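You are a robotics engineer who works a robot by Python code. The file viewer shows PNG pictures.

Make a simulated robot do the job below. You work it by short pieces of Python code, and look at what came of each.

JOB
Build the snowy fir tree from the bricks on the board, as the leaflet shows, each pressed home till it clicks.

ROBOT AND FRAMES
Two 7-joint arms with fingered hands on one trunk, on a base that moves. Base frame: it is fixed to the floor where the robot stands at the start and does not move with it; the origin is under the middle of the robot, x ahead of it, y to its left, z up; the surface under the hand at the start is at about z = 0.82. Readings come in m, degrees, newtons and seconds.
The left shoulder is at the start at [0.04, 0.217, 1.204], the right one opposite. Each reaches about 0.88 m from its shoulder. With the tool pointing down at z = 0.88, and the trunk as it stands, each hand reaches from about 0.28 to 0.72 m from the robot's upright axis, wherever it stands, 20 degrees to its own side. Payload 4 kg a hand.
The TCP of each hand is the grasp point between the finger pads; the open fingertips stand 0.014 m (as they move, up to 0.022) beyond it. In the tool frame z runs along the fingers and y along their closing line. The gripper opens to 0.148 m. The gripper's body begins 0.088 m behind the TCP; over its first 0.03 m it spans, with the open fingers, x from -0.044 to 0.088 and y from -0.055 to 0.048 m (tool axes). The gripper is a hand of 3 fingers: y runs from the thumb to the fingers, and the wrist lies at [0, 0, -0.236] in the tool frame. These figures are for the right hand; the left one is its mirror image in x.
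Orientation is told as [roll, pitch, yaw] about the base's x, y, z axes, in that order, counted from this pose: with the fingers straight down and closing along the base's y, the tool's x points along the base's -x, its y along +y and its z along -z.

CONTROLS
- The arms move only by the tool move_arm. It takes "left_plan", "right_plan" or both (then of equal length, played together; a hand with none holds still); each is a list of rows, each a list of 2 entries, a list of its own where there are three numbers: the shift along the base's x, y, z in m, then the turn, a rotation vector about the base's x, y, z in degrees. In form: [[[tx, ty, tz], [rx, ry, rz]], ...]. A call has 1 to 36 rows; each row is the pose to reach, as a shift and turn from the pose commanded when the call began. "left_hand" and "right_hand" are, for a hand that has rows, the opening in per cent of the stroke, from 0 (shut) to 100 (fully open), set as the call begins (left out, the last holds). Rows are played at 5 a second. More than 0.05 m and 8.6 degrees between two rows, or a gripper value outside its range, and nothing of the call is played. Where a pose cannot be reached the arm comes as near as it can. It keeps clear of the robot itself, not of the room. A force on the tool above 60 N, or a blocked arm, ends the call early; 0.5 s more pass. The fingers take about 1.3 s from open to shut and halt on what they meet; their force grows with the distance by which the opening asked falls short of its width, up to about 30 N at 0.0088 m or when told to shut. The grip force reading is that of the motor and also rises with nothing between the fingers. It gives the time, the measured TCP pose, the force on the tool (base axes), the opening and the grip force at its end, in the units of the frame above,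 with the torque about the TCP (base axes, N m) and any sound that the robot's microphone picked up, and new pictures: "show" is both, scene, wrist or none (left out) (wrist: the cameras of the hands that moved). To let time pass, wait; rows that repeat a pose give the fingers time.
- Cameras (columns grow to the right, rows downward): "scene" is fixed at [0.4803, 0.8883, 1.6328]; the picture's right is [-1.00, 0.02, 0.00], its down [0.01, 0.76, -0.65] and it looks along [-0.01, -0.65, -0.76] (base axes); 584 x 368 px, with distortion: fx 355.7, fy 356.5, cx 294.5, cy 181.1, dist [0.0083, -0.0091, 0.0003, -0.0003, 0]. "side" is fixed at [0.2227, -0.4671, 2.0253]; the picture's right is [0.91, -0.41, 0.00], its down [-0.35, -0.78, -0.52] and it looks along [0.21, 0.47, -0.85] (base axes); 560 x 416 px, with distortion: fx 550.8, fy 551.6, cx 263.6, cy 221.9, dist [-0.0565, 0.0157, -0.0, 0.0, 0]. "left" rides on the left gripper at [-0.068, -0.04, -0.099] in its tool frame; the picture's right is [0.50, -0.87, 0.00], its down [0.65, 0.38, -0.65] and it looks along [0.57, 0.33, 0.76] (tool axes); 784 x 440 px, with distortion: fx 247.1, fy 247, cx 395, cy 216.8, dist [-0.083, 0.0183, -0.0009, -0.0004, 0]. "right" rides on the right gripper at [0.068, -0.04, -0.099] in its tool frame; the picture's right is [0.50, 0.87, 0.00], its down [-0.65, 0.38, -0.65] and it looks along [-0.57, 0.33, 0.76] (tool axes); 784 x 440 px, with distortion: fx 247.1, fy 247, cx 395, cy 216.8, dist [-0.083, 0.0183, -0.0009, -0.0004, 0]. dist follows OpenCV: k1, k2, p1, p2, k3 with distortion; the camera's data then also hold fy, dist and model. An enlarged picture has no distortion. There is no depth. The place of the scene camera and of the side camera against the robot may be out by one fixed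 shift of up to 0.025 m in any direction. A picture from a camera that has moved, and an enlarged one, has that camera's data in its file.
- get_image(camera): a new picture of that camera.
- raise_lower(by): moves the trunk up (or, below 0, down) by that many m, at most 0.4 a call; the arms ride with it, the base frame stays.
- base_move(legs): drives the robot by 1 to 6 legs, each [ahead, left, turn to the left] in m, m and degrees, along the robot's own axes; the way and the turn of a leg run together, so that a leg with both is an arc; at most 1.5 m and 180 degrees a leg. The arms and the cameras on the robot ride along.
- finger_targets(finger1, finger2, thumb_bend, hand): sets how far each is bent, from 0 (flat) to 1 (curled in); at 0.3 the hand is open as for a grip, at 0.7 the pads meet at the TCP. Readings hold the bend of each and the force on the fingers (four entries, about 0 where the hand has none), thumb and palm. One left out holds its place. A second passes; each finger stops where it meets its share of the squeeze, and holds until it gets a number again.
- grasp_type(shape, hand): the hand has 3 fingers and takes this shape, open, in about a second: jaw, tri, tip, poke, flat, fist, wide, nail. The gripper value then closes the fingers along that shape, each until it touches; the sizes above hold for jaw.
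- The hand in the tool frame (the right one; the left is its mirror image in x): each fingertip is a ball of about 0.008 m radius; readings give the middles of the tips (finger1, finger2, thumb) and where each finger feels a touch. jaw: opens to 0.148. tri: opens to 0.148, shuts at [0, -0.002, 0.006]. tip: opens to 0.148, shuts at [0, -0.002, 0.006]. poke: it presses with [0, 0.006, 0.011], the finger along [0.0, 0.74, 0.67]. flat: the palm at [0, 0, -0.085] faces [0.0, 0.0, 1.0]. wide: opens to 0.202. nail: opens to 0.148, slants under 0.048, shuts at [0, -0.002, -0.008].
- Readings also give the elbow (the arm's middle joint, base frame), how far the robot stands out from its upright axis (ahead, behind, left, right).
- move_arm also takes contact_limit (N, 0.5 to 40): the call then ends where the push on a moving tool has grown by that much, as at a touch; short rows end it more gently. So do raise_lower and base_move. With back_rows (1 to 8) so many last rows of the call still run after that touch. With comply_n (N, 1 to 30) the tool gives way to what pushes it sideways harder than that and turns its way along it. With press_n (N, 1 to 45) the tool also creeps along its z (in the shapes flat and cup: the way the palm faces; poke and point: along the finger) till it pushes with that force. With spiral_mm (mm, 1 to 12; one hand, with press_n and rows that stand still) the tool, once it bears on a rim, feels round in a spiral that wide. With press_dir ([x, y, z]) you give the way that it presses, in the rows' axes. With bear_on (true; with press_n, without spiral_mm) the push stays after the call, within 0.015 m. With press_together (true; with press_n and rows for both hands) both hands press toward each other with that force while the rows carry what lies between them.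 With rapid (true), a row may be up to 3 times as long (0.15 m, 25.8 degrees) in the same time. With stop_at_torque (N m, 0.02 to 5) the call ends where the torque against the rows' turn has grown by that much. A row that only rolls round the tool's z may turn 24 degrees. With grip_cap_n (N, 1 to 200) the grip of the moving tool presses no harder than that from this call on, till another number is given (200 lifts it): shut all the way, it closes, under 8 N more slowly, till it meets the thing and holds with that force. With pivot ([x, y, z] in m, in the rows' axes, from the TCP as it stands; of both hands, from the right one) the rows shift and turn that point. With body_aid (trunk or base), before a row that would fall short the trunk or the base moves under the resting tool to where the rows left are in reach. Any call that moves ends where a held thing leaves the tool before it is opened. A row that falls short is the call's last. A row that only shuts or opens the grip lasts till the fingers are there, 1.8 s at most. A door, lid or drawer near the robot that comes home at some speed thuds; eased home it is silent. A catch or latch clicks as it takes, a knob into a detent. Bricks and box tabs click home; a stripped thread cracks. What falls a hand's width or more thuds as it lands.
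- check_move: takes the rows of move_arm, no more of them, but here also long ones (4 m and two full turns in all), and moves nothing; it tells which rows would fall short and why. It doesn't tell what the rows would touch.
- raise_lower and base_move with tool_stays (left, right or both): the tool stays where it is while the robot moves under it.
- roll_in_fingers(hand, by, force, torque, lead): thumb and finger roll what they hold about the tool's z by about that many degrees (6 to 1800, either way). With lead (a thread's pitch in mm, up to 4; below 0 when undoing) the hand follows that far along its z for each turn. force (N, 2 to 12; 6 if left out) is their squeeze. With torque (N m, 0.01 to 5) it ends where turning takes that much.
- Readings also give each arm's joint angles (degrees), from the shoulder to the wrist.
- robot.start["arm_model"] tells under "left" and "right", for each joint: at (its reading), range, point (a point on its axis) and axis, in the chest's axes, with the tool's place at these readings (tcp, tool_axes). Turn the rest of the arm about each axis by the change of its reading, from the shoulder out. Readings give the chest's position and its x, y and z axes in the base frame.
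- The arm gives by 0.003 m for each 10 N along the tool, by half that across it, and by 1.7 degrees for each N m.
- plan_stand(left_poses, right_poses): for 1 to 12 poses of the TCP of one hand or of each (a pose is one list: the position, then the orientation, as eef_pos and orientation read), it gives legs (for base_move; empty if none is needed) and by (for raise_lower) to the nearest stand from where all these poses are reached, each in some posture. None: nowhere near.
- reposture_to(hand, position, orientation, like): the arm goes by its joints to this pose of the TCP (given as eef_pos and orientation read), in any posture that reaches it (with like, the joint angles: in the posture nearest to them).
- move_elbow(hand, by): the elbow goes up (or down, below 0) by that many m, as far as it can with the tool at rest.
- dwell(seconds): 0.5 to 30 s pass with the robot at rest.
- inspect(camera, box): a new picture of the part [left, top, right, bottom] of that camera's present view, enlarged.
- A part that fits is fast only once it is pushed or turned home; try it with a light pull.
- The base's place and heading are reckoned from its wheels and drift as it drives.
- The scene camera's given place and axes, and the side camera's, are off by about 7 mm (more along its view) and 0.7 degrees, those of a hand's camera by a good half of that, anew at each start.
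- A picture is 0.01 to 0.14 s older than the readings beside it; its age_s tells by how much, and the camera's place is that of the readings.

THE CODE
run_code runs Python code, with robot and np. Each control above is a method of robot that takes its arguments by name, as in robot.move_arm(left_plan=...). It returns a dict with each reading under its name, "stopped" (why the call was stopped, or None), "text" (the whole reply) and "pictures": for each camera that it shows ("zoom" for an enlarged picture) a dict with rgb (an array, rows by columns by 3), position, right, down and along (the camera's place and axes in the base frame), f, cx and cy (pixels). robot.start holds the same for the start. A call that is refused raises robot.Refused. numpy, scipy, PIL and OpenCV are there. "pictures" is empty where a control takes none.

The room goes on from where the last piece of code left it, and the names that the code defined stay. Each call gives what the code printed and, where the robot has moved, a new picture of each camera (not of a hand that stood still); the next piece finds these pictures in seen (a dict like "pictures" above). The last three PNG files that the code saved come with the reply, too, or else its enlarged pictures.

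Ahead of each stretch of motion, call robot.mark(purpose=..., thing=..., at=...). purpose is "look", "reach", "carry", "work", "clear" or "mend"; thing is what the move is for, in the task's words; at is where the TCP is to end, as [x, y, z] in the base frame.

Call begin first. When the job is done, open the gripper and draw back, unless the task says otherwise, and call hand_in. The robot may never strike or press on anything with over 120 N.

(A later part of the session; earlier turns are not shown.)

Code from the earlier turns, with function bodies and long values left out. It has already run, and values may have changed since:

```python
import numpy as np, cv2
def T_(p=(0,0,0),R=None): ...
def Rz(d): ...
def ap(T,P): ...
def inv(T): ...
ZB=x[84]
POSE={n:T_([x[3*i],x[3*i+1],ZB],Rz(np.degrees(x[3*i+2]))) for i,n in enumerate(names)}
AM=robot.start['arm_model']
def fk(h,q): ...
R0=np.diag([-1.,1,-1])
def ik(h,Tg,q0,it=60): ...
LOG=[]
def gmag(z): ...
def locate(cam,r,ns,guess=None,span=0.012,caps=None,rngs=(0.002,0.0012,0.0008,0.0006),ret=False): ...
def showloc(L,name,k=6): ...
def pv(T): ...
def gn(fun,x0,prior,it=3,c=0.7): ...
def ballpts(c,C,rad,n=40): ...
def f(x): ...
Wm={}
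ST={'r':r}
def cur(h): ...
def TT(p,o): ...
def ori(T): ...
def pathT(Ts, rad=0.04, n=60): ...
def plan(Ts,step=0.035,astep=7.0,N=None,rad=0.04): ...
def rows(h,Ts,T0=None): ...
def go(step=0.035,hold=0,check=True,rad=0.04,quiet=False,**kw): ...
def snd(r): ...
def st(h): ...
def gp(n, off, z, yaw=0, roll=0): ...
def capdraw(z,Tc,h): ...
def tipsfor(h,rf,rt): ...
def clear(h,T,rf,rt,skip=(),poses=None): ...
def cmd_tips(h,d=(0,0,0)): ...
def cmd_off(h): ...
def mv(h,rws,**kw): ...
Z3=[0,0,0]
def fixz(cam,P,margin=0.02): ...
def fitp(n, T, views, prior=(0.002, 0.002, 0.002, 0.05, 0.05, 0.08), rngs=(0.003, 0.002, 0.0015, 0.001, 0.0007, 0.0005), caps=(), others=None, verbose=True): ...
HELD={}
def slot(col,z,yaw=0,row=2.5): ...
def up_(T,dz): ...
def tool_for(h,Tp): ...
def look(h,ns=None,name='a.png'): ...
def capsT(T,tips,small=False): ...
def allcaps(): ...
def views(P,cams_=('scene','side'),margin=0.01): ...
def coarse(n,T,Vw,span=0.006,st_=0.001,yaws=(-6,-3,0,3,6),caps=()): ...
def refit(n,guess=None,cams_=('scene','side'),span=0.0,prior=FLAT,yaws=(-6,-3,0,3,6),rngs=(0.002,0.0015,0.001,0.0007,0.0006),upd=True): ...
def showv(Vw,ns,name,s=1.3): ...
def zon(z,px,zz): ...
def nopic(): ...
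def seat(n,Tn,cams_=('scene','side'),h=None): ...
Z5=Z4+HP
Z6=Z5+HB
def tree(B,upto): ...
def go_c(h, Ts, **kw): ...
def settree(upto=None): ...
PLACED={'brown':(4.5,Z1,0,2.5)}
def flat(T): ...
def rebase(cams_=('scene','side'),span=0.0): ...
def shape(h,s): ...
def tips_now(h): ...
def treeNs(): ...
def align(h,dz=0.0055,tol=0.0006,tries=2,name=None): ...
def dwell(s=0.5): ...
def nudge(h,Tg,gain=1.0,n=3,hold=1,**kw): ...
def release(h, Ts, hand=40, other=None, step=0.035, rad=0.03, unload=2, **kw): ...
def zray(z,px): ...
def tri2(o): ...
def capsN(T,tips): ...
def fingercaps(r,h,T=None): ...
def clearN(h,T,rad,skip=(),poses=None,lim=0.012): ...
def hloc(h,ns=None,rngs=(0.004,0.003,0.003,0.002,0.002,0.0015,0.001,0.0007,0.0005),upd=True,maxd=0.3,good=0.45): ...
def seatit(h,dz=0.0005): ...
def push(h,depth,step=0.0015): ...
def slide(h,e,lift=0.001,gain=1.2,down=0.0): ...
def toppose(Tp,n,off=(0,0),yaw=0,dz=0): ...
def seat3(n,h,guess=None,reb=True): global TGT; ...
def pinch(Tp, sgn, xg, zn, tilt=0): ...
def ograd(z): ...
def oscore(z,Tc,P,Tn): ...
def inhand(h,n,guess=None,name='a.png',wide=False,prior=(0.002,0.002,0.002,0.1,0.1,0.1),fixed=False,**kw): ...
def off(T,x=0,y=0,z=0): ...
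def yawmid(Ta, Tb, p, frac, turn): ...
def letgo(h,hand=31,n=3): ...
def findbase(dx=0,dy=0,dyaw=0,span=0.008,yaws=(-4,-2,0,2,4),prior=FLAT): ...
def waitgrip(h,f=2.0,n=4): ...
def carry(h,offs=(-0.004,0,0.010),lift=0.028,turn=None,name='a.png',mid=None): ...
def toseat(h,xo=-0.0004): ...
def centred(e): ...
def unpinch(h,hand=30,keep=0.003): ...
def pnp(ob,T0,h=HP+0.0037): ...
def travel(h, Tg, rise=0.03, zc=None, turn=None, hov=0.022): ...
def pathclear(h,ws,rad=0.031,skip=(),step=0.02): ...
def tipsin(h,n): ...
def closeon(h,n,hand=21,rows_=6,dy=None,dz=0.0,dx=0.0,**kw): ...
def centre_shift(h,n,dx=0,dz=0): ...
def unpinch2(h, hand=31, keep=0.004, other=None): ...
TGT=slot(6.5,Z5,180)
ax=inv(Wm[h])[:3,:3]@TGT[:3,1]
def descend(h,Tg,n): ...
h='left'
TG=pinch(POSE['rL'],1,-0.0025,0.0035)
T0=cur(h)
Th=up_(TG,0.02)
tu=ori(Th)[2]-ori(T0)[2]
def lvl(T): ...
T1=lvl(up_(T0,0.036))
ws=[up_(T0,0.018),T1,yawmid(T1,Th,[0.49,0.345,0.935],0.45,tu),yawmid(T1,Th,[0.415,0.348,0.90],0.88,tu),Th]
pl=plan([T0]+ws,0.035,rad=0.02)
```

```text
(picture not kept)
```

```python
am=robot.start['arm_model']
print(am.keys())
for hh in ('left','right'):
    print(hh,type(am[hh]), am[hh].keys() if isinstance(am[hh],dict) else '')
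    print(am[hh])
print([k for k in ST['r'] if 'chest' in k or 'elbow' in k]);print({k:ST['r'][k] for k in ST['r'] if 'chest' in k or 'elbow' in k})
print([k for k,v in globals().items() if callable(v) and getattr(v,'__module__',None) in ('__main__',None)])
```

```text
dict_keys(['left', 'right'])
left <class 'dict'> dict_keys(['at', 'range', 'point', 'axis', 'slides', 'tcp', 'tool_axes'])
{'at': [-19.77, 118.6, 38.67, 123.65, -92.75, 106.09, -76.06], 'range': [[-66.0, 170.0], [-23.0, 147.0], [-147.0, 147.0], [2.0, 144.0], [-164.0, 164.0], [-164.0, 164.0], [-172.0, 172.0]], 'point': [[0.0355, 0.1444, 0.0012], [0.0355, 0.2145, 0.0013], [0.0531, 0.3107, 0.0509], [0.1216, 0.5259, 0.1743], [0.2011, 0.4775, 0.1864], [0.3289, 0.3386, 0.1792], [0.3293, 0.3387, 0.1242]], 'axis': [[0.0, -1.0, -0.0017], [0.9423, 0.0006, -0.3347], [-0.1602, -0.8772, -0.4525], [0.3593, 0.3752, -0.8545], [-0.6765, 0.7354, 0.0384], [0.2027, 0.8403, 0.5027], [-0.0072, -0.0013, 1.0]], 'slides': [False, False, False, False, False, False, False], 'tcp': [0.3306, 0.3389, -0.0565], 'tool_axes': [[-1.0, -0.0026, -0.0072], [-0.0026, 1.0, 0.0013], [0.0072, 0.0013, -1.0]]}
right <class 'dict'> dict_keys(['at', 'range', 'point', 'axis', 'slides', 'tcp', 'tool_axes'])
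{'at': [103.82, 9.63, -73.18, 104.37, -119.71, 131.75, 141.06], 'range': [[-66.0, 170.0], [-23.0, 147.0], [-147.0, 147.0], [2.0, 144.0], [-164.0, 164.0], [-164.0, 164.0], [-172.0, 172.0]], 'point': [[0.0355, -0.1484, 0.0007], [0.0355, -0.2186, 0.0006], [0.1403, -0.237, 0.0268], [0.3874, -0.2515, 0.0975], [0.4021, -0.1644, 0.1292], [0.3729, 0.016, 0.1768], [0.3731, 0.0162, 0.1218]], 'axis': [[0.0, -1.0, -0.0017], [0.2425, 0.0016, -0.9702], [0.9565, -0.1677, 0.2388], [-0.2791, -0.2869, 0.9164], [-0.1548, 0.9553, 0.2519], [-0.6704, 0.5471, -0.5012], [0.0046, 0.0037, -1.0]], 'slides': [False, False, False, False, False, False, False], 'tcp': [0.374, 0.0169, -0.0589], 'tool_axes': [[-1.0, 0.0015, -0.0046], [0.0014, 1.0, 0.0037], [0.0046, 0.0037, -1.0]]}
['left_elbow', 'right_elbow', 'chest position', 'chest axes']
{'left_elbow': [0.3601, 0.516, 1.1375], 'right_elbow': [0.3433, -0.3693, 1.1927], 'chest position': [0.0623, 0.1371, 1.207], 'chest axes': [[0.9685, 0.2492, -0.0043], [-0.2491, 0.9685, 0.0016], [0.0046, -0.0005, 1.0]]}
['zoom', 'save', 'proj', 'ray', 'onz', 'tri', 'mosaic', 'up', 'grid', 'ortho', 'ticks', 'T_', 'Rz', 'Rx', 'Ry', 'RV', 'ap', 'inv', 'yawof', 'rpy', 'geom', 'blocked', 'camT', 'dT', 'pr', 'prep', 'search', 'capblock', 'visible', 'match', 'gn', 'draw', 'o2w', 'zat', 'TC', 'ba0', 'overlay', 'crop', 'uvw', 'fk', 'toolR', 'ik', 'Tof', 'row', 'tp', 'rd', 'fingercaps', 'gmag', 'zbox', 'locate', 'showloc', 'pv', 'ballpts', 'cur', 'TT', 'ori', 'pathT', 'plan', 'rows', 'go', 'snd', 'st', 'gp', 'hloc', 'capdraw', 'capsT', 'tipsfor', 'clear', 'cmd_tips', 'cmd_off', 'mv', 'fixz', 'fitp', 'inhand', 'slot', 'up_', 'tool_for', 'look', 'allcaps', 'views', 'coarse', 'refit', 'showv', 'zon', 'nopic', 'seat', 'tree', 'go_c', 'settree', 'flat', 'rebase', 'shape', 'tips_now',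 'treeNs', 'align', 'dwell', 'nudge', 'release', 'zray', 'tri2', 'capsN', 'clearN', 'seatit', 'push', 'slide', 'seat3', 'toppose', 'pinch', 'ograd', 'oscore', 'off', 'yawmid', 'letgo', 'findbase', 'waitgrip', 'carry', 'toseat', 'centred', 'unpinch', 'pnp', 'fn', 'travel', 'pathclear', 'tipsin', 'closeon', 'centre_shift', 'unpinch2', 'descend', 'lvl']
at 238 s; pictures: none, as the robot has not moved
```

```python
def chk(h,ws,step=0.06):
    T0=cur(h);pl=[]
    # long rows: split turns under 80 degrees
    c=robot.check_move(**{h+'_plan':rows(h,plan([T0]+ws,step,rad=0.02))});return c['text'].split('\n')[0]
print(ST['r']['left_joint angles'])
```

```text
[78.3, 16.1, -83.9, 74.3, -130.4, 112.1, 27.6]
at 238 s; pictures: none, as the robot has not moved
```

```python
def chestT(r=None):
    r=r or ST['r'];return T_(r['chest position'],np.array(r['chest axes']).T)
def sols(h,Tm,n=40,seed=0):
    Tg=inv(chestT())@inv(Wm[h])@Tm;lo,hi=np.array(AM[h]['range']).T;rng=np.random.default_rng(seed);out=[]
    q0=np.array(ST['r'][h+'_joint angles'])
    for i in range(n):
        s=q0+rng.normal(0,1,7)*[35,35,35,20,30,25,0] if i else q0.copy();s[6]=rng.uniform(-170,170) if i else s[6]
        q,e=ik(h,Tg,np.clip(s,lo+2,hi-2))
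        if e<5e-4: out.append(np.r_[q,ap(chestT(),fk(h,q)[1][3])])
    return np.array(sorted(out,key=lambda q:(np.sign(q[6]),q[9])))
np.set_printoptions(suppress=True,linewidth=160)
for nm,T in (('rL -81',pinch(POSE['rL'],1,-0.0025,0.0035)),('tree col1 -70',pinch(slot(1,Z5,0),1,0,0.0035)),('o12 -105',pinch(POSE['o12'],1,0,0.0035))):
    S=sols('left',T);print(nm,len(S))
    for s in S[::max(1,len(S)//10)]: print('  ',s[:7].round(0),s[7:].round(2))
```

```text
rL -81 19
   [  57.   33.  -77.  121. -159.  123. -145.] [0.27 0.59 1.04]
   [  62.   33.  -83.  121. -153.  116. -139.] [0.28 0.6  1.06]
   [  64.   34.  -86.  121. -150.  113. -136.] [0.28 0.6  1.07]
   [  65.   34.  -87.  121. -149.  112. -135.] [0.28 0.6  1.08]
   [  71.   34.  -94.  121. -144.  104. -129.] [0.29 0.6  1.1 ]
   [  76.   33. -100.  121. -139.   97. -125.] [0.3  0.6  1.12]
   [  79.   32. -105.  121. -136.   93. -121.] [0.31 0.6  1.14]
   [  80.   32. -106.  121. -136.   92. -120.] [0.31 0.6  1.14]
   [  84.   31. -111.  121. -132.   86. -117.] [0.32 0.59 1.16]
   [  88.   30. -116.  121. -129.   80. -113.] [0.32 0.59 1.18]
   [  89.   29. -117.  121. -129.   79. -112.] [0.33 0.59 1.19]
   [  91.   28. -120.  121. -127.   76. -110.] [0.33 0.58 1.2 ]
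   [  91.   28. -121.  121. -127.   76. -110.] [0.33 0.58 1.2 ]
   [  92.   28. -122.  121. -126.   74. -109.] [0.33 0.58 1.21]
   [  93.   27. -123.  121. -125.   73. -109.] [0.33 0.58 1.21]
   [  98.   24. -130.  121. -122.   65. -104.] [0.34 0.56 1.24]
   [ 107.   14. -144.  121. -114.   45.  -93.] [0.36 0.51 1.29]
   [ 109.   12. -147.  121. -113.   42.  -91.] [0.37 0.5  1.3 ]
   [ 109.   12. -147.  121.   89.  -42.  111.] [0.37 0.5  1.3 ]
tree col1 -70 18
   [  65.   20.  -72.  109. -159.  133. -142.] [0.33 0.53 1.07]
   [  70.   21.  -78.  109. -150.  123. -134.] [0.34 0.54 1.09]
   [  71.   22.  -80.  109. -147.  121. -132.] [0.34 0.54 1.1 ]
   [  73.   22.  -83.  109. -145.  118. -129.] [0.34 0.54 1.11]
   [  78.   22.  -89.  109. -137.  109. -123.] [0.35 0.55 1.14]
   [  81.   22.  -94.  109. -132.  104. -120.] [0.35 0.55 1.15]
   [  82.   22.  -95.  109. -131.  102. -119.] [0.35 0.55 1.16]
   [  85.   22.  -99.  109. -127.   97. -116.] [0.35 0.55 1.18]
   [  87.   21. -102.  109. -125.   94. -115.] [0.36 0.54 1.19]
   [  88.   21. -102.  109. -124.   94. -114.] [0.36 0.54 1.19]
   [  91.   21. -106.  109. -121.   89. -112.] [0.36 0.54 1.2 ]
   [  93.   20. -109.  109. -118.   86. -111.] [0.36 0.54 1.21]
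   [  93.   20. -110.  109. -117.   85. -110.] [0.36 0.54 1.22]
   [  96.   19. -114.  109. -114.   80. -108.] [0.36 0.53 1.24]
   [  97.   18. -115.  109. -113.   78. -108.] [0.36 0.53 1.24]
   [ 103.   15. -124.  109. -105.   68. -105.] [0.37 0.51 1.28]
   [ 108.   12. -130.  109.  -98.   59. -103.] [0.37 0.49 1.3 ]
   [ 109.   11. -132.  109.  -97.   58. -102.] [0.37 0.49 1.31]
o12 -105 28
   [   2.   60.   -6.  123. -164.  129.  135.] [-0.    0.67  1.02]
   [   2.   63.   -9.  123. -159.  123.  140.] [-0.    0.68  1.04]
   [   9.   72.  -23.  123. -147.  108.  153.] [0.   0.7  1.09]
   [  10.   72.  -25.  123. -146.  107.  155.] [0.   0.7  1.09]
   [  14.   75.  -31.  123. -143.  102.  158.] [0.01 0.7  1.11]
   [  21.   77.  -40.  123. -140.   98.  161.] [0.01 0.71 1.12]
   [  28.   79.  -49.  123. -138.   95.  163.] [0.01 0.71 1.14]
   [  40.   80.  -63.  123. -136.   90.  166.] [0.02 0.71 1.15]
   [  52.   81.  -76.  123. -134.   87.  168.] [0.02 0.72 1.16]
   [  57.   81.  -82.  123. -133.   86.  169.] [0.03 0.72 1.17]
   [  64.   81.  -90.  123. -132.   84.  170.] [0.03 0.72 1.17]
   [  65.   81.  -91.  123. -132.   84.  170.] [0.03 0.72 1.17]
   [  70.   81.  -97.  123. -131.   83.  171.] [0.03 0.72 1.18]
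   [  76.   81. -103.  123. -131.   81.  172.] [0.03 0.72 1.18]
at 238 s; pictures: none, as the robot has not moved
```

```python
_rows0=rows if '_rows0' not in globals() else _rows0
def rows(h,Ts,*a,**k):
    R=_rows0(h,Ts,*a,**k);prev=np.zeros(3)
    for rw in R:
        v=np.array(rw[1],float);n=np.linalg.norm(v)
        if n>90:
            w=v*(n-360)/n
            if np.linalg.norm(w-prev)<np.linalg.norm(v-prev): v=w
        rw[1]=[float(x) for x in v];prev=v
    return R
h='left'
TG=pinch(POSE['rL'],1,-0.0025,0.0035);Th=up_(TG,0.02)
T0=cur(h);tu=ori(Th)[2]-ori(T0)[2]
T1=lvl(up_(T0,0.036))
ws=[up_(T0,0.018),T1,yawmid(T1,Th,[0.49,0.345,0.935],0.5,tu),yawmid(T1,Th,[0.395,0.35,0.915],0.95,tu),yawmid(T1,Th,[0.390,0.345,0.875],1,tu),Th]
pathclear(h,ws,0.032,step=0.02)
pl=plan([T0]+ws,0.035,rad=0.02);rr=rows(h,pl);print(len(pl),robot.check_move(left_plan=rr)['text']);print(np.round([r_[1] for r_ in rr[-8:]],1))
```

```text
   [0.565 0.33  0.904] 111 [('w28', 11.0, 6), ('g22', 8.0, 0), ('sF', 4.3, 3)]
32 every row is in reach
left fingertips at the last pose, as now bent (base frame): [[0.409, 0.321, 0.865], [0.402, 0.369, 0.864], [0.36, 0.338, 0.864]]
[[  -8.7   -7.5 -154.7]
 [  -9.5   -7.3 -161.5]
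 [ -10.2   -6.9 -168.3]
 [ -11.    -6.6 -175. ]
 [ -11.9   -6.2 -181.8]
 [ -12.7   -5.7 -188.6]
 [ -13.1   -5.5 -191.4]
 [ -13.1   -5.5 -191.4]]
at 238 s; pictures: scene, side
```

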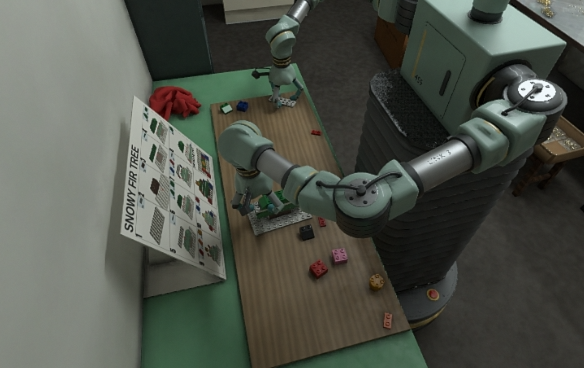

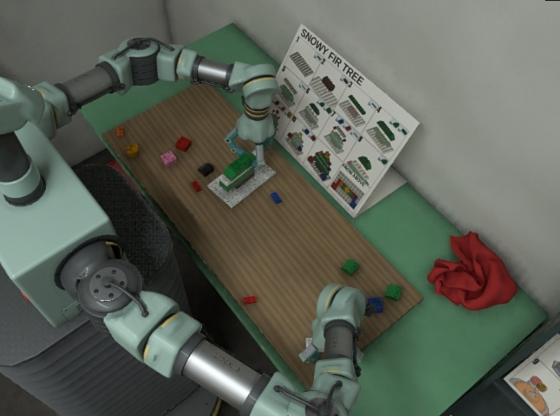

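```python
robot.mark(purpose='reach',thing='red 1x2 plate',at=list(map(float,TG[:3,3])))
print(len(plan([T0]+ws,0.022,rad=0.02)))
r=go(left=ws,step=0.022,rad=0.02,left_hand=32)
rebase();hloc(h,['rL','black']+treeNs());refit('rL',cams_=('scene','side','left'))
TG=pinch(POSE['rL'],1,-0.0025,0.0035);print(pv(inv(TG)@cur(h)));tipsin(h,'rL');nopic()
```

```text
33
left t 245.3 map [0.393  0.3417 0.8565] [  0.17   0.36 -80.79] F [-0.3, 1.3, 0.1] M [0.01, -0.01, -0.03] w 0.0474 gf 0.1 stop None
  bend [0.61, 0.61, 0.5] tips [[-26.2, 15.1, -8.6], [27.6, 15.8, -7.9], [0.3, -31.2, -8.9]] ff [0.0, 0.1, 0.0, 0.0, 0.0, 0.0] q [91.0, 30.0, -115.0, 124.0, -127.0, 83.0, -113.0]
  err ([-0.7, -0.3, 1.6], [0.38, -0.11, 0.1])
base fit res 0.21 n 1662 d [ 0. -0. -0.] [ 0. -0. -0.] sd [0.06 0.06 0.  ]
    [0.5269 0.3152 0.8324] [ 0.   -0.   19.93]
left loc ['rL', 'black', 'base', 'w28', 'sA', 'g22', 'sF'] res 0.38 n 1187 corr [-1.   0.4 -0.8] -> [0.3919 0.342  0.8557] [-0.2, 0.5, -80.81]
rL fit res 0.27 n 193 d [ 0. -0. -0.] [-0.  -0.  -0.1] sd [0.05 0.07 0.  ]
    [0.4097 0.3445 0.8324] [-0.   -0.    9.05]
([0.4, -1.7, -20.8], [0.2, 0.5, -0.14])
tips in rL [[-2.7, -25.9, 31.6], [-2.2, 27.9, 31.4], [-49.1, 0.5, 32.3]]
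at 245 s; pictures: scene, left, side, n.png
```

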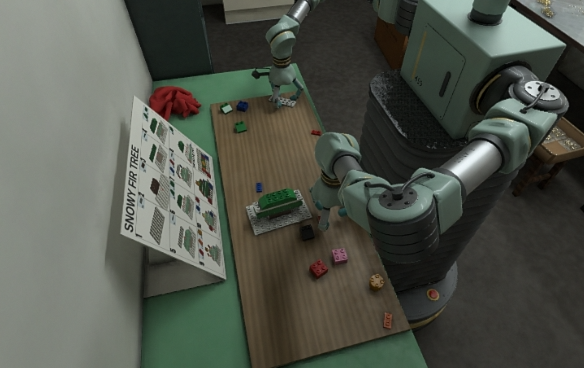

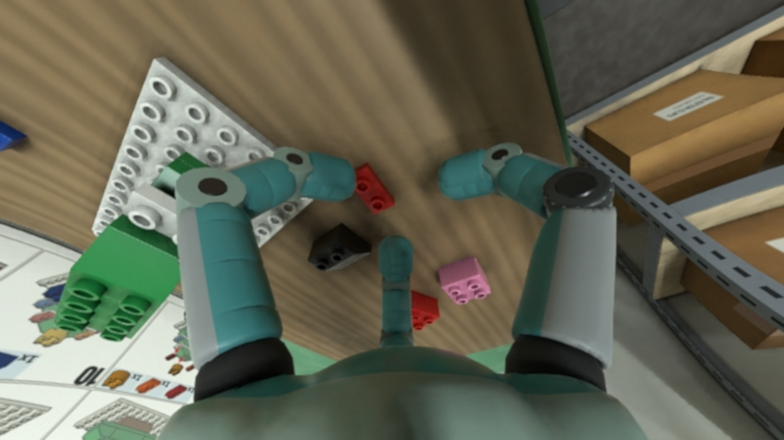

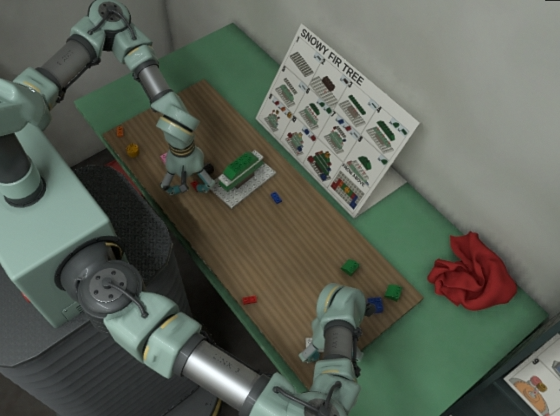

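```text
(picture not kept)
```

```python
r=mv(h,descend(h,TG,7))
hloc(h,['rL','black']+treeNs());print(pv(inv(TG)@cur(h)));tipsin(h,'rL');nopic()
```

```text
left t 247.1 map [0.3941 0.3429 0.8346] [ -0.4    0.1  -80.81] F [-0.3, 0.5, 0.6] M [-0.01, -0.02, -0.01] w 0.0474 gf 0.1 stop None
  bend [0.61, 0.61, 0.5] tips [[-26.2, 15.1, -8.6], [27.6, 15.8, -7.9], [0.3, -31.2, -8.9]] ff [0.1, 0.0, 0.1, 0.0, 0.0, 0.0] q [89.0, 29.0, -116.0, 122.0, -129.0, 81.0, -113.0]
left loc ['rL', 'black', 'base', 'w28', 'sA', 'g22', 'sF'] res 0.42 n 1123 corr [-0.  -0.3  1.2] -> [0.394  0.3426 0.8357] [-0.43, 0.04, -80.77]
([0.6, 0.4, -0.9], [0.43, 0.04, -0.18])
tips in rL [[-0.5, -25.6, 11.8], [0.0, 28.2, 11.2], [-46.9, 0.8, 12.5]]
at 247 s; pictures: scene, left, side, n.png
```

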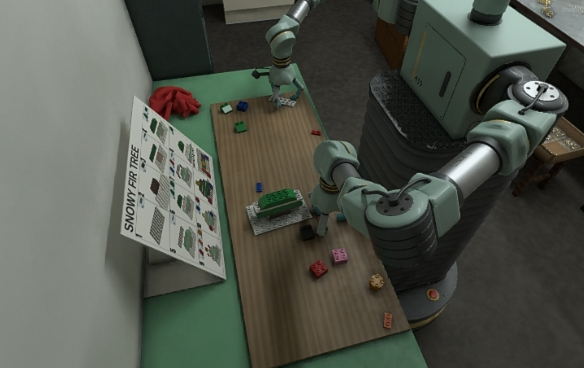

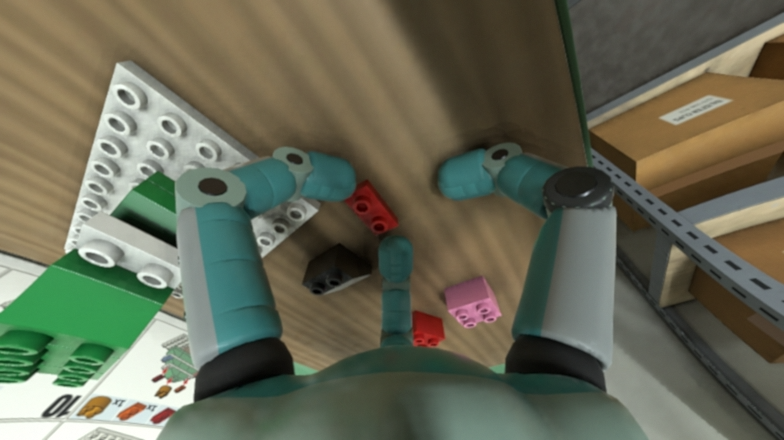

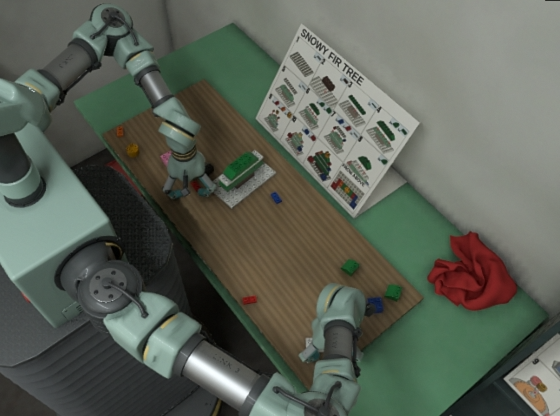

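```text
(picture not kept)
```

```python
r=closeon(h,'rL',rows_=8,dx=-0.0013,dz=-0.001)
hloc(h,['black']+treeNs())
im=inhand(h,'rL',POSE['rL'],name='a.png',wide=True)
```

```text
shift [-1.1 -1.5 -1. ]
left t 249.4 map [0.3917 0.3402 0.8334] [ -0.43   0.04 -80.77] F [0.1, 0.0, 0.2] M [0.01, 0.0, 0.03] w 0.0329 gf 0.0 stop None
  bend [0.64, 0.65, 0.55] tips [[-21.6, 14.4, -6.8], [21.3, 13.8, -7.1], [0.5, -22.6, -8.1]] ff [3.7, 3.5, 0.1, 0.0, 0.0, 0.0] q [89.0, 29.0, -116.0, 122.0, -129.0, 81.0, -112.0]
  >> left_touch [[-0.0162, 0.0162, -0.0004], [0.0146, 0.0154, -0.0005], None]
left loc ['black', 'base', 'w28', 'sA', 'g22', 'sF'] res 0.39 n 1033 corr [1.4 0.7 0.7] -> [0.3931 0.3409 0.8341] [-0.38, 0.02, -80.79]
  held rL res 0.37 inl 74 / 93 tool [ 0.6 17.5 -1.5] [-0.6 -0.4 90.5] map [0.4105 0.3431 0.8325] [-0.5 -0.1  9.7]
at 249 s; pictures: scene, left, side, a.png
```

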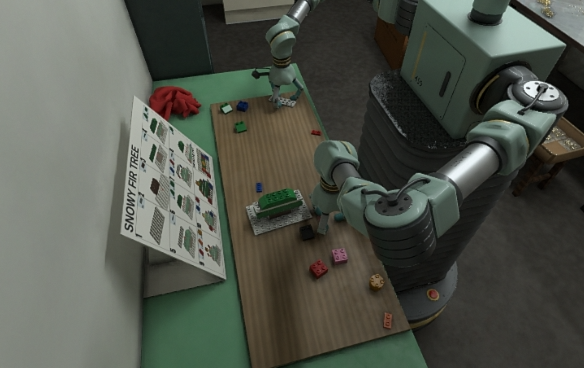

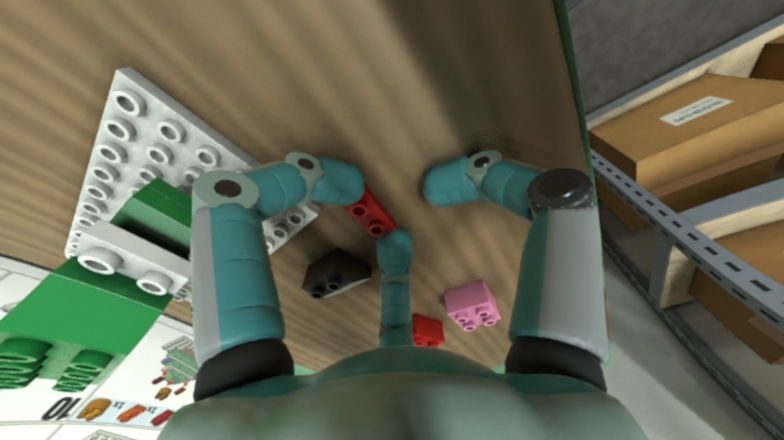

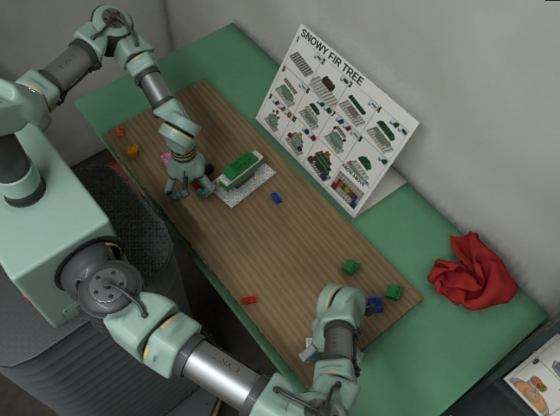

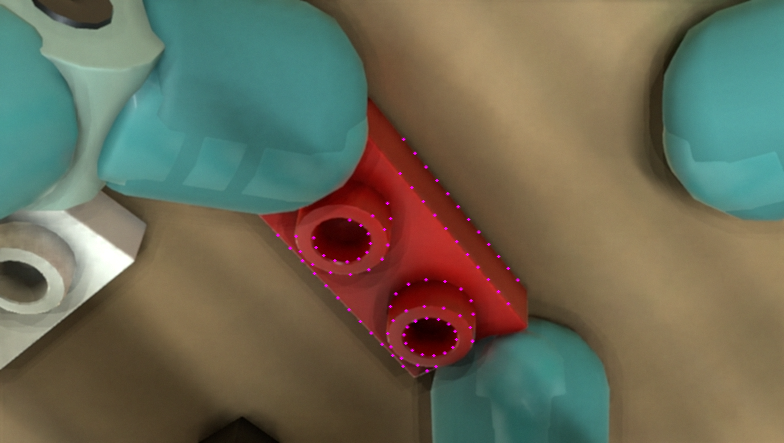

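```python
TGT=slot(1,Z5,0)
def carry2(h,offs,zc,rad=0.02,step=0.025,mids=(),turn=None,dry=False,name='a.png',crad=0.026,**kw):
    n=HELD[h][0];Th=tool_for(h,off(TGT,*offs));T0=cur(h)
    turn=turn if turn is not None else (ori(Th)[2]-ori(T0)[2]+180)%360-180
    ws=[T_([T0[0,3],T0[1,3],zc],T0[:3,:3])]+[yawmid(T0,Th,p,f,turn) for p,f in mids]+[T_([Th[0,3],Th[1,3],max(zc,Th[2,3]+0.01)],Th[:3,:3]),Th]
    pl=plan([T0]+ws,0.01,rad=rad);worst={}
    for T in pl:
        for c in clearN(h,T,crad,[n]):
            if c[1]<worst.get(c[0],(99,))[0]: worst[c[0]]=(c[1],c[2:] ,T[:3,3].round(3).tolist())
    print('path',worst);print('seat',ori(Th),clearN(h,tool_for(h,TGT),crad,[n]))
    if dry: return
    r=go(**{h:ws},rad=rad,step=step,hold=1,**kw)
    return look(h,treeNs(),name=name)
carry2(h,(-0.006,0,0.009),0.922,dry=True)
```

```text
path {'black': (11.0, (4,), [0.393, 0.341, 0.839]), 'sA': (11.0, (0,), [0.452, 0.289, 0.901]), 'w28': (11.1, (0,), [0.452, 0.289, 0.901])}
seat [ -0.45   0.55 -70.6 ] [('w28', 3.0, 0), ('sA', 5.8, 0), ('sE', 9.1, 0)]
at 249 s; pictures: none, as the robot has not moved
```

```python
robot.mark(purpose='carry',thing='red 1x2 plate',at=list(map(float,tool_for(h,TGT)[:3,3])))
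L,e=carry2(h,(-0.005,0,0.009),0.920)
```

```text
path {'black': (10.9, (4,), [0.393, 0.341, 0.839]), 'sA': (10.1, (0,), [0.453, 0.289, 0.901]), 'w28': (10.8, (0,), [0.453, 0.289, 0.901])}
seat [ -0.45   0.55 -70.6 ] [('w28', 3.0, 0), ('sA', 5.8, 0), ('sE', 9.1, 0)]
left t 252.0 map [0.4528 0.2896 0.9009] [ -0.09   0.15 -70.79] F [-0.2, 0.0, -0.5] M [0.01, 0.0, 0.01] w 0.0319 gf 0.0 stop None
  bend [0.65, 0.65, 0.55] tips [[-22.1, 12.2, -6.7], [21.9, 12.2, -6.6], [0.5, -22.6, -8.1]] ff [9.1, 9.1, 0.0, 0.0, 0.1, 0.1] q [94.0, 20.0, -108.0, 112.0, -118.0, 87.0, -109.0]
  err ([-0.0, 0.4, 0.3], [-0.26, -0.48, -0.19])
  >> left_touch [[-0.0164, 0.0129, 0.0], [0.0152, 0.0129, 0.0002], None]
left loc ['base', 'g28', 'sE', 'w28', 'sA', 'g22'] res 0.32 n 729 corr [-2.  -1.3  0.1] -> [0.4508 0.2883 0.901 ] [-0.07, 0.19, -70.84]
  held rL res 0.45 inl 85 / 98 tool [ 0.4 15.1 -1.3] [-0.3 -0.6 90.5] map [0.4652 0.2929 0.8997] [-0.2 -0.5 19.7]
  vs target ([-9.6, 0.0, 9.8], [-0.16, -0.48, -0.25])
at 252 s; pictures: scene, left, side, a.png
```

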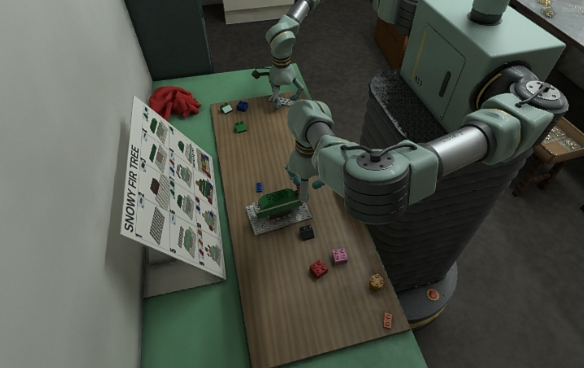

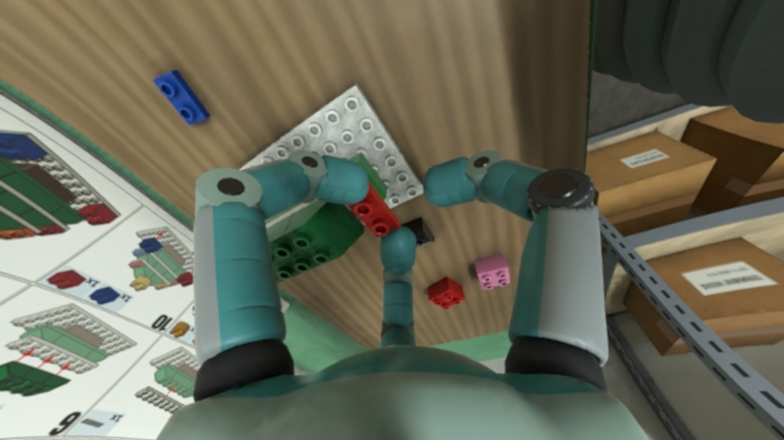

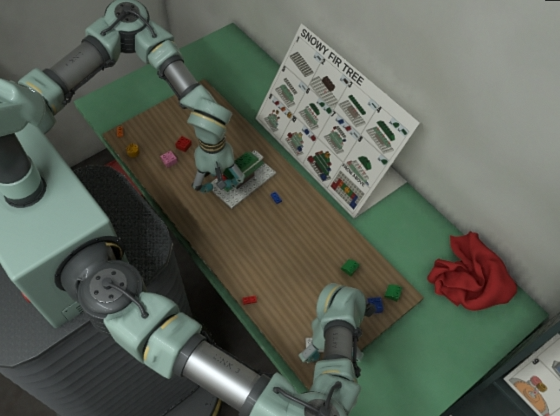

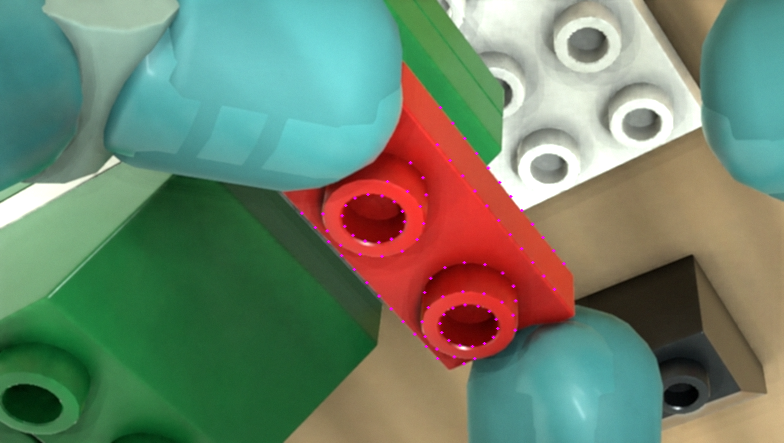

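```python
e=toseat(h,xo=-0.0004);print(centred(e));L,e=look(h,treeNs(),name='b.png')
```

```text
nudge [ 8.7  3.  -3.8] [-0.01  0.51  0.25] F [-0.5, -0.2, -0.6] ff [11.6, 11.4, 0.0, 0.1, 0.1, 0.1] None None
left loc ['base', 'g28', 'sE', 'w28', 'sA', 'g22'] res 0.36 n 772 corr [ 0.1  0.7 -1.5] -> [0.4596 0.2915 0.8968] [-0.75, 0.36, -70.81]
  held rL res 0.27 inl 84 / 98 tool [ 0.6 15.4 -0.9] [ 0.1 -1.4 89.5] map [0.4743 0.296  0.8957] [ 0.5 -0.7 18.7]
  vs target ([0.1, -0.1, 5.8], [0.47, -0.69, -1.21])
nudge [ 0.  -0.2 -4.1] [-0.67  0.49  1.21] F [0.2, -1.4, 3.3] ff [16.1, 15.5, 0.1, 0.1, 0.0, 0.1] None None
left loc ['base', 'g28', 'sE', 'w28', 'sA', 'g22'] res 0.33 n 752 corr [-0.3 -0.4  0.1] -> [0.4599 0.2907 0.8944] [-1.19, 0.14, -69.4]
  held rL res 0.25 inl 85 / 99 tool [ 0.4 15.2 -0.5] [-0.9 -0.9 89.5] map [0.4742 0.2957 0.8936] [-0.7  0.3 20.1]
  vs target ([-0.1, -0.4, 3.7], [-0.73, 0.26, 0.19])
True
left loc ['base', 'g28', 'sE', 'w28', 'sA', 'g22'] res 0.34 n 753 corr [-0.  0. -0.] -> [0.4599 0.2907 0.8944] [-1.17, 0.09, -69.43]
  held rL res 0.29 inl 88 / 99 tool [ 0.4 15.2 -0.5] [-1.  -0.8 89.5] map [0.4742 0.2957 0.8936] [-0.9  0.3 20. ]
  vs target ([-0.1, -0.4, 3.6], [-0.88, 0.32, 0.11])
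at 255 s; pictures: scene, left, side, b.png
```

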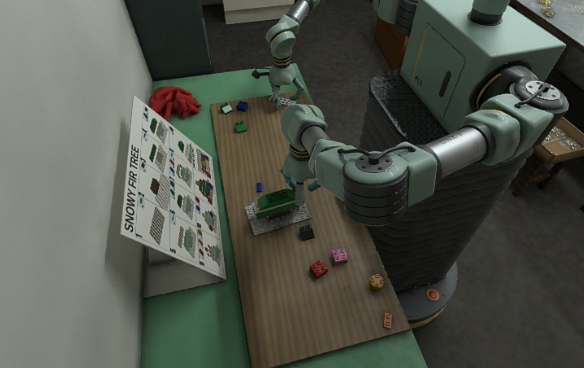

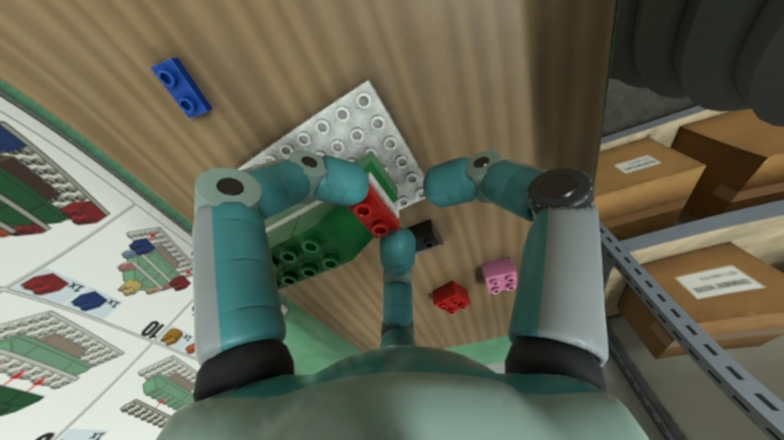

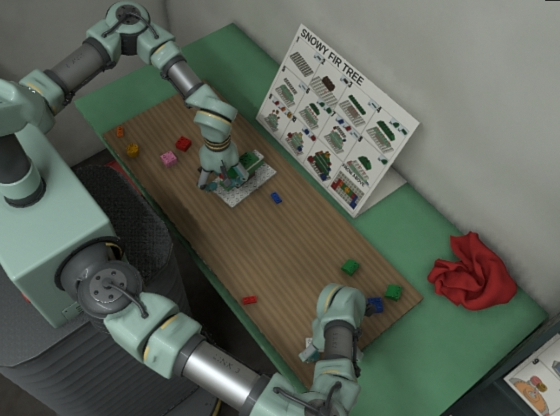

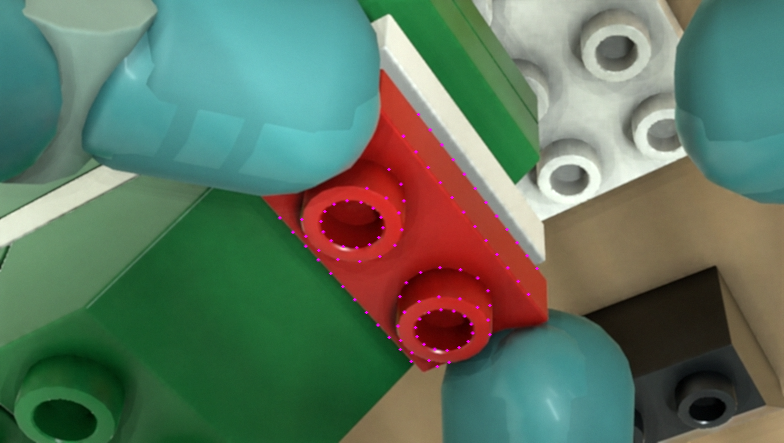

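```python
robot.mark(purpose='work',thing='red 1x2 plate',at=list(map(float,tool_for(h,TGT)[:3,3])))
hd=push(h,0.0078,0.0013);print(hd)
L,e=look(h,treeNs(),name='a.png')
```

```text
left t 256.1 map [0.4604 0.2904 0.8903] [ -0.77  -0.11 -69.53] F [-0.9, 1.1, 12.0] M [0.09, -0.15, 0.01] w 0.0324 gf 0.1 stop None
  bend [0.66, 0.66, 0.55] tips [[-22.2, 11.9, -7.8], [21.2, 12.1, -8.2], [0.5, -22.6, -8.1]] ff [19.7, 20.6, 0.0, 0.1, 0.0, 0.1] q [93.0, 20.0, -108.0, 108.0, -118.0, 86.0, -111.0]
  >> left_touch [[-0.0163, 0.0136, -0.0012], [0.0163, 0.0138, -0.0009], None]
  >> heard click
click
left loc ['base', 'g28', 'sE', 'w28', 'sA', 'g22'] res 0.38 n 751 corr [-0.5  0.3  0.6] -> [0.4598 0.2908 0.8908] [-0.86, -0.03, -69.54]
  held rL res 0.32 inl 84 / 99 tool [ 0.3 15.2 -0.3] [-0.3 -1.5 89.7] map [0.4742 0.2958 0.8903] [-0.4 -0.7 20.2]
  vs target ([-0.2, -0.3, 0.3], [-0.35, -0.69, 0.22])
at 256 s; pictures: scene, left, side, a.png
```

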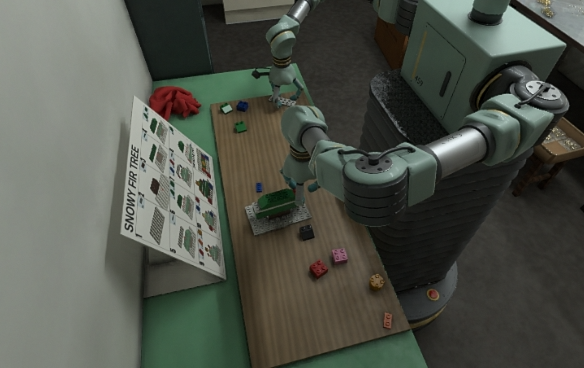

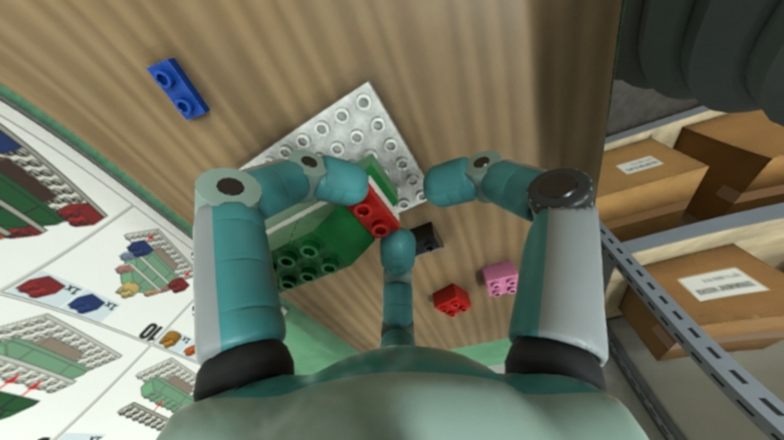

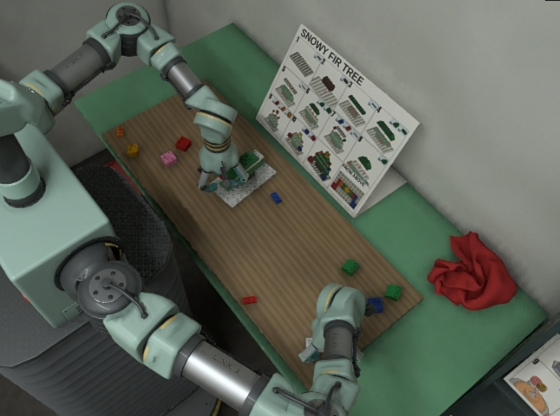

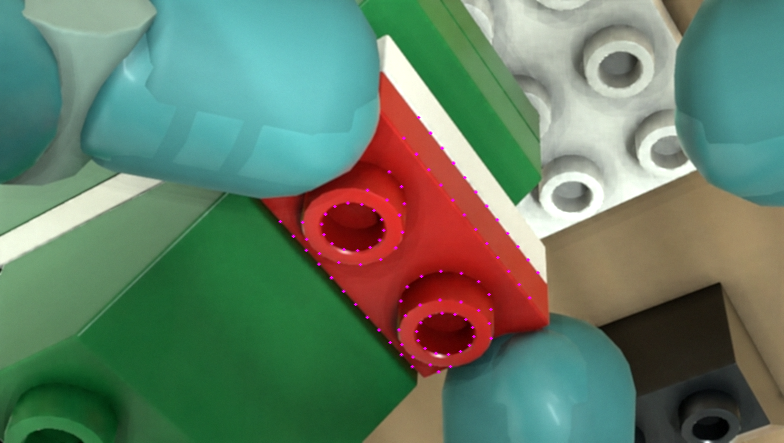

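```python
PLACED['rL']=(1,Z5,0,2.5);settree()
def unpinch2(h,hand=31,keep=0.003,other=None,n=None,**kw):
    o=cmd_off(h).mean(0)/1000;HELD.pop(h,None);f=max(ST['r'][h+'_finger forces'][:2])
    d=np.array([0,0,max(0,-o[2]-keep)]);n=n or int(np.clip(np.ceil(f/8/0.2)-3,3,20));print('cmd off',(o*1e3).round(1),'rows',n)
    P={h+'_plan':[[list(map(float,d*min(1,(i+1)/3))),Z3] for i in range(n)],h+'_hand':hand}
    if other:
        h2,fn,op=other;P[h2+'_plan']=[[list(map(float,a)),list(map(float,b))] for a,b in fn(n)]
        if op is not None: P[h2+'_hand']=op
    r=robot.move_arm(**P,**kw);ST['r']=r;LOG.append(r);st(h);snd(r)
    if other: st(other[0])
    for i in range(6):
        if max(r[h+'_finger forces'])<0.4: break
        r=dwell(0.6);print('  wait',r[h+'_finger forces'],r[h+'_width'])
    return r
robot.mark(purpose='clear',thing='red 1x2 plate',at=list(map(float,cur('left')[:3,3])))
r=unpinch2('left',33,keep=0.001,other=('right',lambda n:[([0,0,-0.0012],Z3)]*n,26),n=7,grip_cap_n=6)
Vw=findbase(span=0.005,yaws=(-2,-1,0,1,2));hloc('left',treeNs());tipsin('left','rL')
im=inhand('right','w26',POSE['w26'],name='a.png')
```

```text
cmd off [-0.4  0.7 -6.3] rows 7
left t 258.1 map [0.4592 0.2906 0.8912] [ -1.36   0.07 -69.34] F [-0.7, -0.8, -0.4] M [-0.02, -0.05, -0.01] w 0.0462 gf 0.0 stop None
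  bend [0.63, 0.63, 0.49] tips [[-23.2, 17.2, -8.5], [23.1, 17.5, -9.0], [0.1, -32.0, -8.3]] ff [0.0, 0.0, 0.0, 0.0, 0.1, 0.0] q [93.0, 20.0, -108.0, 109.0, -117.0, 86.0, -111.0]
  >> right_touch [[0.0179, 0.0074, -0.0019], [-0.0189, 0.0069, -0.0017], [0.0, -0.0237, -0.0041]]
right t 258.1 map [ 0.5194 -0.1811  0.8325] [  0.01  -0.2  156.41] F [-0.9, -1.1, 1.9] M [0.03, 0.02, -0.01] w 0.0421 gf 6.1 stop None
  bend [0.66, 0.66, 0.51] tips [[20.0, 13.2, -9.0], [-19.5, 13.1, -8.5], [-0.6, -29.0, -7.5]] ff [4.3, 3.5, 0.0, 0.1, 6.8, 0.1] q [89.0, 76.0, -115.0, 114.0, -124.0, 78.0, -33.0]
base fit res 0.58 n 1343 d [ 1.9 -0.1 -0. ] [-0.  -0.   0.4] sd [0.07 0.06 0.  ]
    [0.5327 0.3193 0.8324] [-0.   -0.   21.34]
left loc ['base', 'g28', 'sE', 'w28', 'sA', 'g22', 'rL'] res 0.36 n 867 corr [-0.5 -0.1 -0.6] -> [0.4588 0.2905 0.8906] [-1.26, 0.12, -69.38]
tips in rL [[-6.2, -23.4, 8.7], [-5.3, 22.9, 9.3], [-55.1, 0.5, 9.6]]
  held w26 res 0.24 inl 483 / 546 tool [-0.3 -8.3 -0.4] [ -0.1  -0.2 179.8] map [ 0.5231 -0.1737  0.8321] [ -0.1  -0.  -23.8]
at 258 s; pictures: scene, right, left, side, a.png
```

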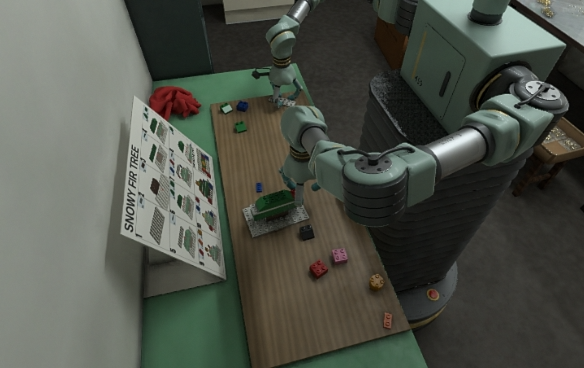

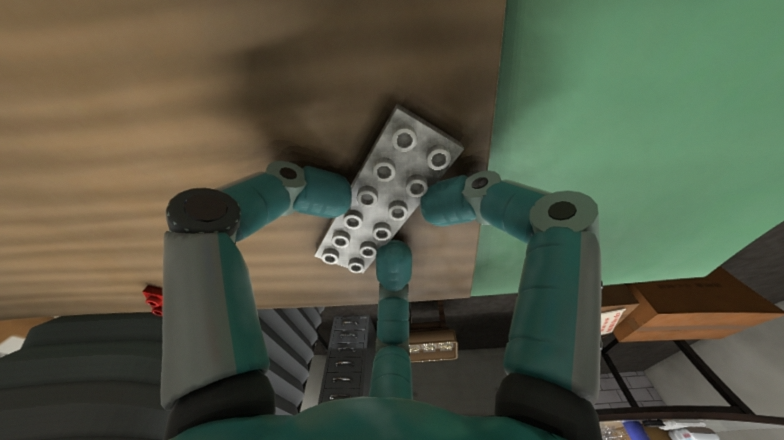

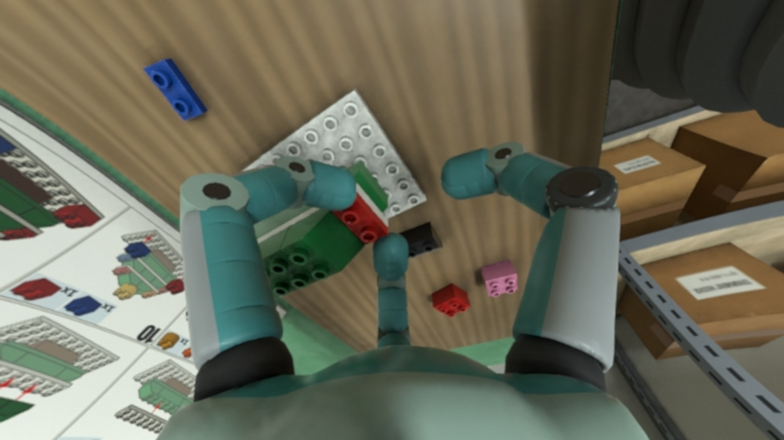

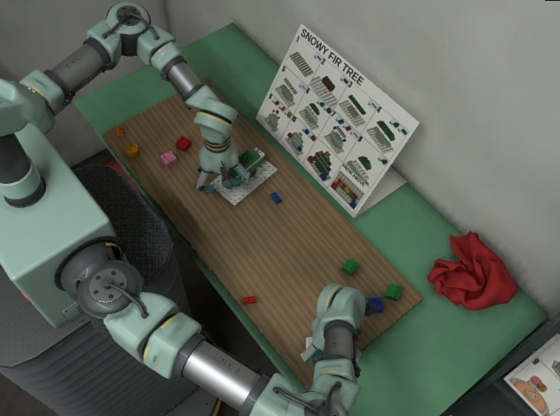

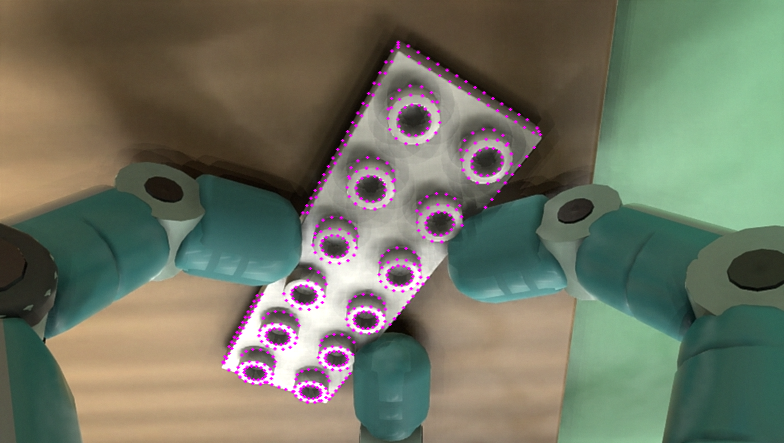

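```python
Vw=findbase(span=0.005,yaws=(-2,-1,0,1,2));hloc('left',treeNs());tipsin('left','rL')
refit('o12');refit('yel')
TL=pinch(POSE['o12'],-1,0.0033,0.003);print(ori(TL),clearN('left',TL,0.032,['o12']))
T0=cur('left');tu=ori(TL)[2]-ori(T0)[2];Th=up_(TL,0.02)
T1=up_(T0,0.012);T1[:3,3]-=0.002*POSE['base'][:3,0]
wl=[T1,yawmid(T0,Th,[0.435,0.29,0.925],0.02,tu),yawmid(T0,Th,[0.38,0.40,0.93],0.3,tu),yawmid(T0,Th,[0.305,0.58,0.895],0.92,tu),Th]
pathclear('left',wl,0.032)
TGT=slot(4.5,Z6,0)
Tr=tool_for('right',up_(TGT,0.014));print(ori(Tr),Tr[:3,3],clearN('right',tool_for('right',TGT),0.028,['w26']))
T0r=cur('right');tr=(ori(Tr)[2]-ori(T0r)[2]+180)%360-180;print(tr)
wr=[up_(T0r,0.04),yawmid(T0r,Tr,[0.525,-0.05,0.925],0.3,tr),up_(Tr,0.02),Tr]
N=max(len(plan([cur('left')]+wl,0.035,rad=0.02)),len(plan([T0r]+wr,0.035,rad=0.02)))
A=plan([cur('left')]+wl,0.035,N=N,rad=0.02);B=plan([T0r]+wr,0.035,N=N,rad=0.02)
print(N,[round(float(np.linalg.norm(a[:3,3]-b[:3,3])),2) for a,b in zip(A,B)])
print(robot.check_move(left_plan=rows('left',A),right_plan=rows('right',B))['text'][:300]);showv(Vw,treeNs(),'b.png')
```

```text
base fit res 0.24 n 1572 d [ 0.  0. -0.] [-0. -0. -0.] sd [0.06 0.06 0.  ]
    [0.5346 0.3201 0.8324] [-0.   -0.   21.34]
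left loc ['base', 'g28', 'sE', 'w28', 'sA', 'g22', 'rL'] res 0.35 n 830 corr [ 1.9  0.8 -0. ] -> [0.4606 0.2913 0.8906] [-1.21, 0.15, -69.41]
tips in rL [[-6.3, -23.4, 8.7], [-5.4, 22.9, 9.3], [-55.2, 0.5, 9.6]]
o12 fit res 0.24 n 258 d [ 0.  -0.1  0. ] [ 0.  -0.   0.1] sd [0.11 0.14 0.  ]
    [0.281  0.6076 0.8324] [  0.    -0.   -15.31]
yel fit res 0.27 n 409 d [ 0. -0.  0.] [ 0. -0.  0.] sd [0.11 0.1  0.  ]
    [0.2934 0.5223 0.8324] [ 0.   -0.   33.37]
[-0.   -0.   74.69] []
   [0.458 0.291 0.901] -69 [('rL', 9.1, 0)]
[  -0.06   -0.23 -158.43] [0.53728867 0.31225391 0.9235464 ] [('g22', 1.5, 6), ('sA', 2.3, 3), ('sF', 2.1, 0)]
45.15999999999997
24 [0.48, 0.49, 0.48, 0.48, 0.47, 0.47, 0.47, 0.47, 0.46, 0.45, 0.44, 0.43, 0.43, 0.42, 0.41, 0.41, 0.4, 0.39, 0.39, 0.38, 0.37, 0.38, 0.38, 0.38]
every row is in reach
left fingertips at the last pose, as now bent (base frame): [[0.287, 0.63, 0.863], [0.274, 0.586, 0.863], [0.328, 0.595, 0.862]]
right fingertips at the last pose, as now bent (base frame): [[0.56, 0.304, 0.933], [0.523, 0.291, 0.933], [0.526, 0.337, 0.932]]
at 258 s; pictures: scene, side, b.png
```

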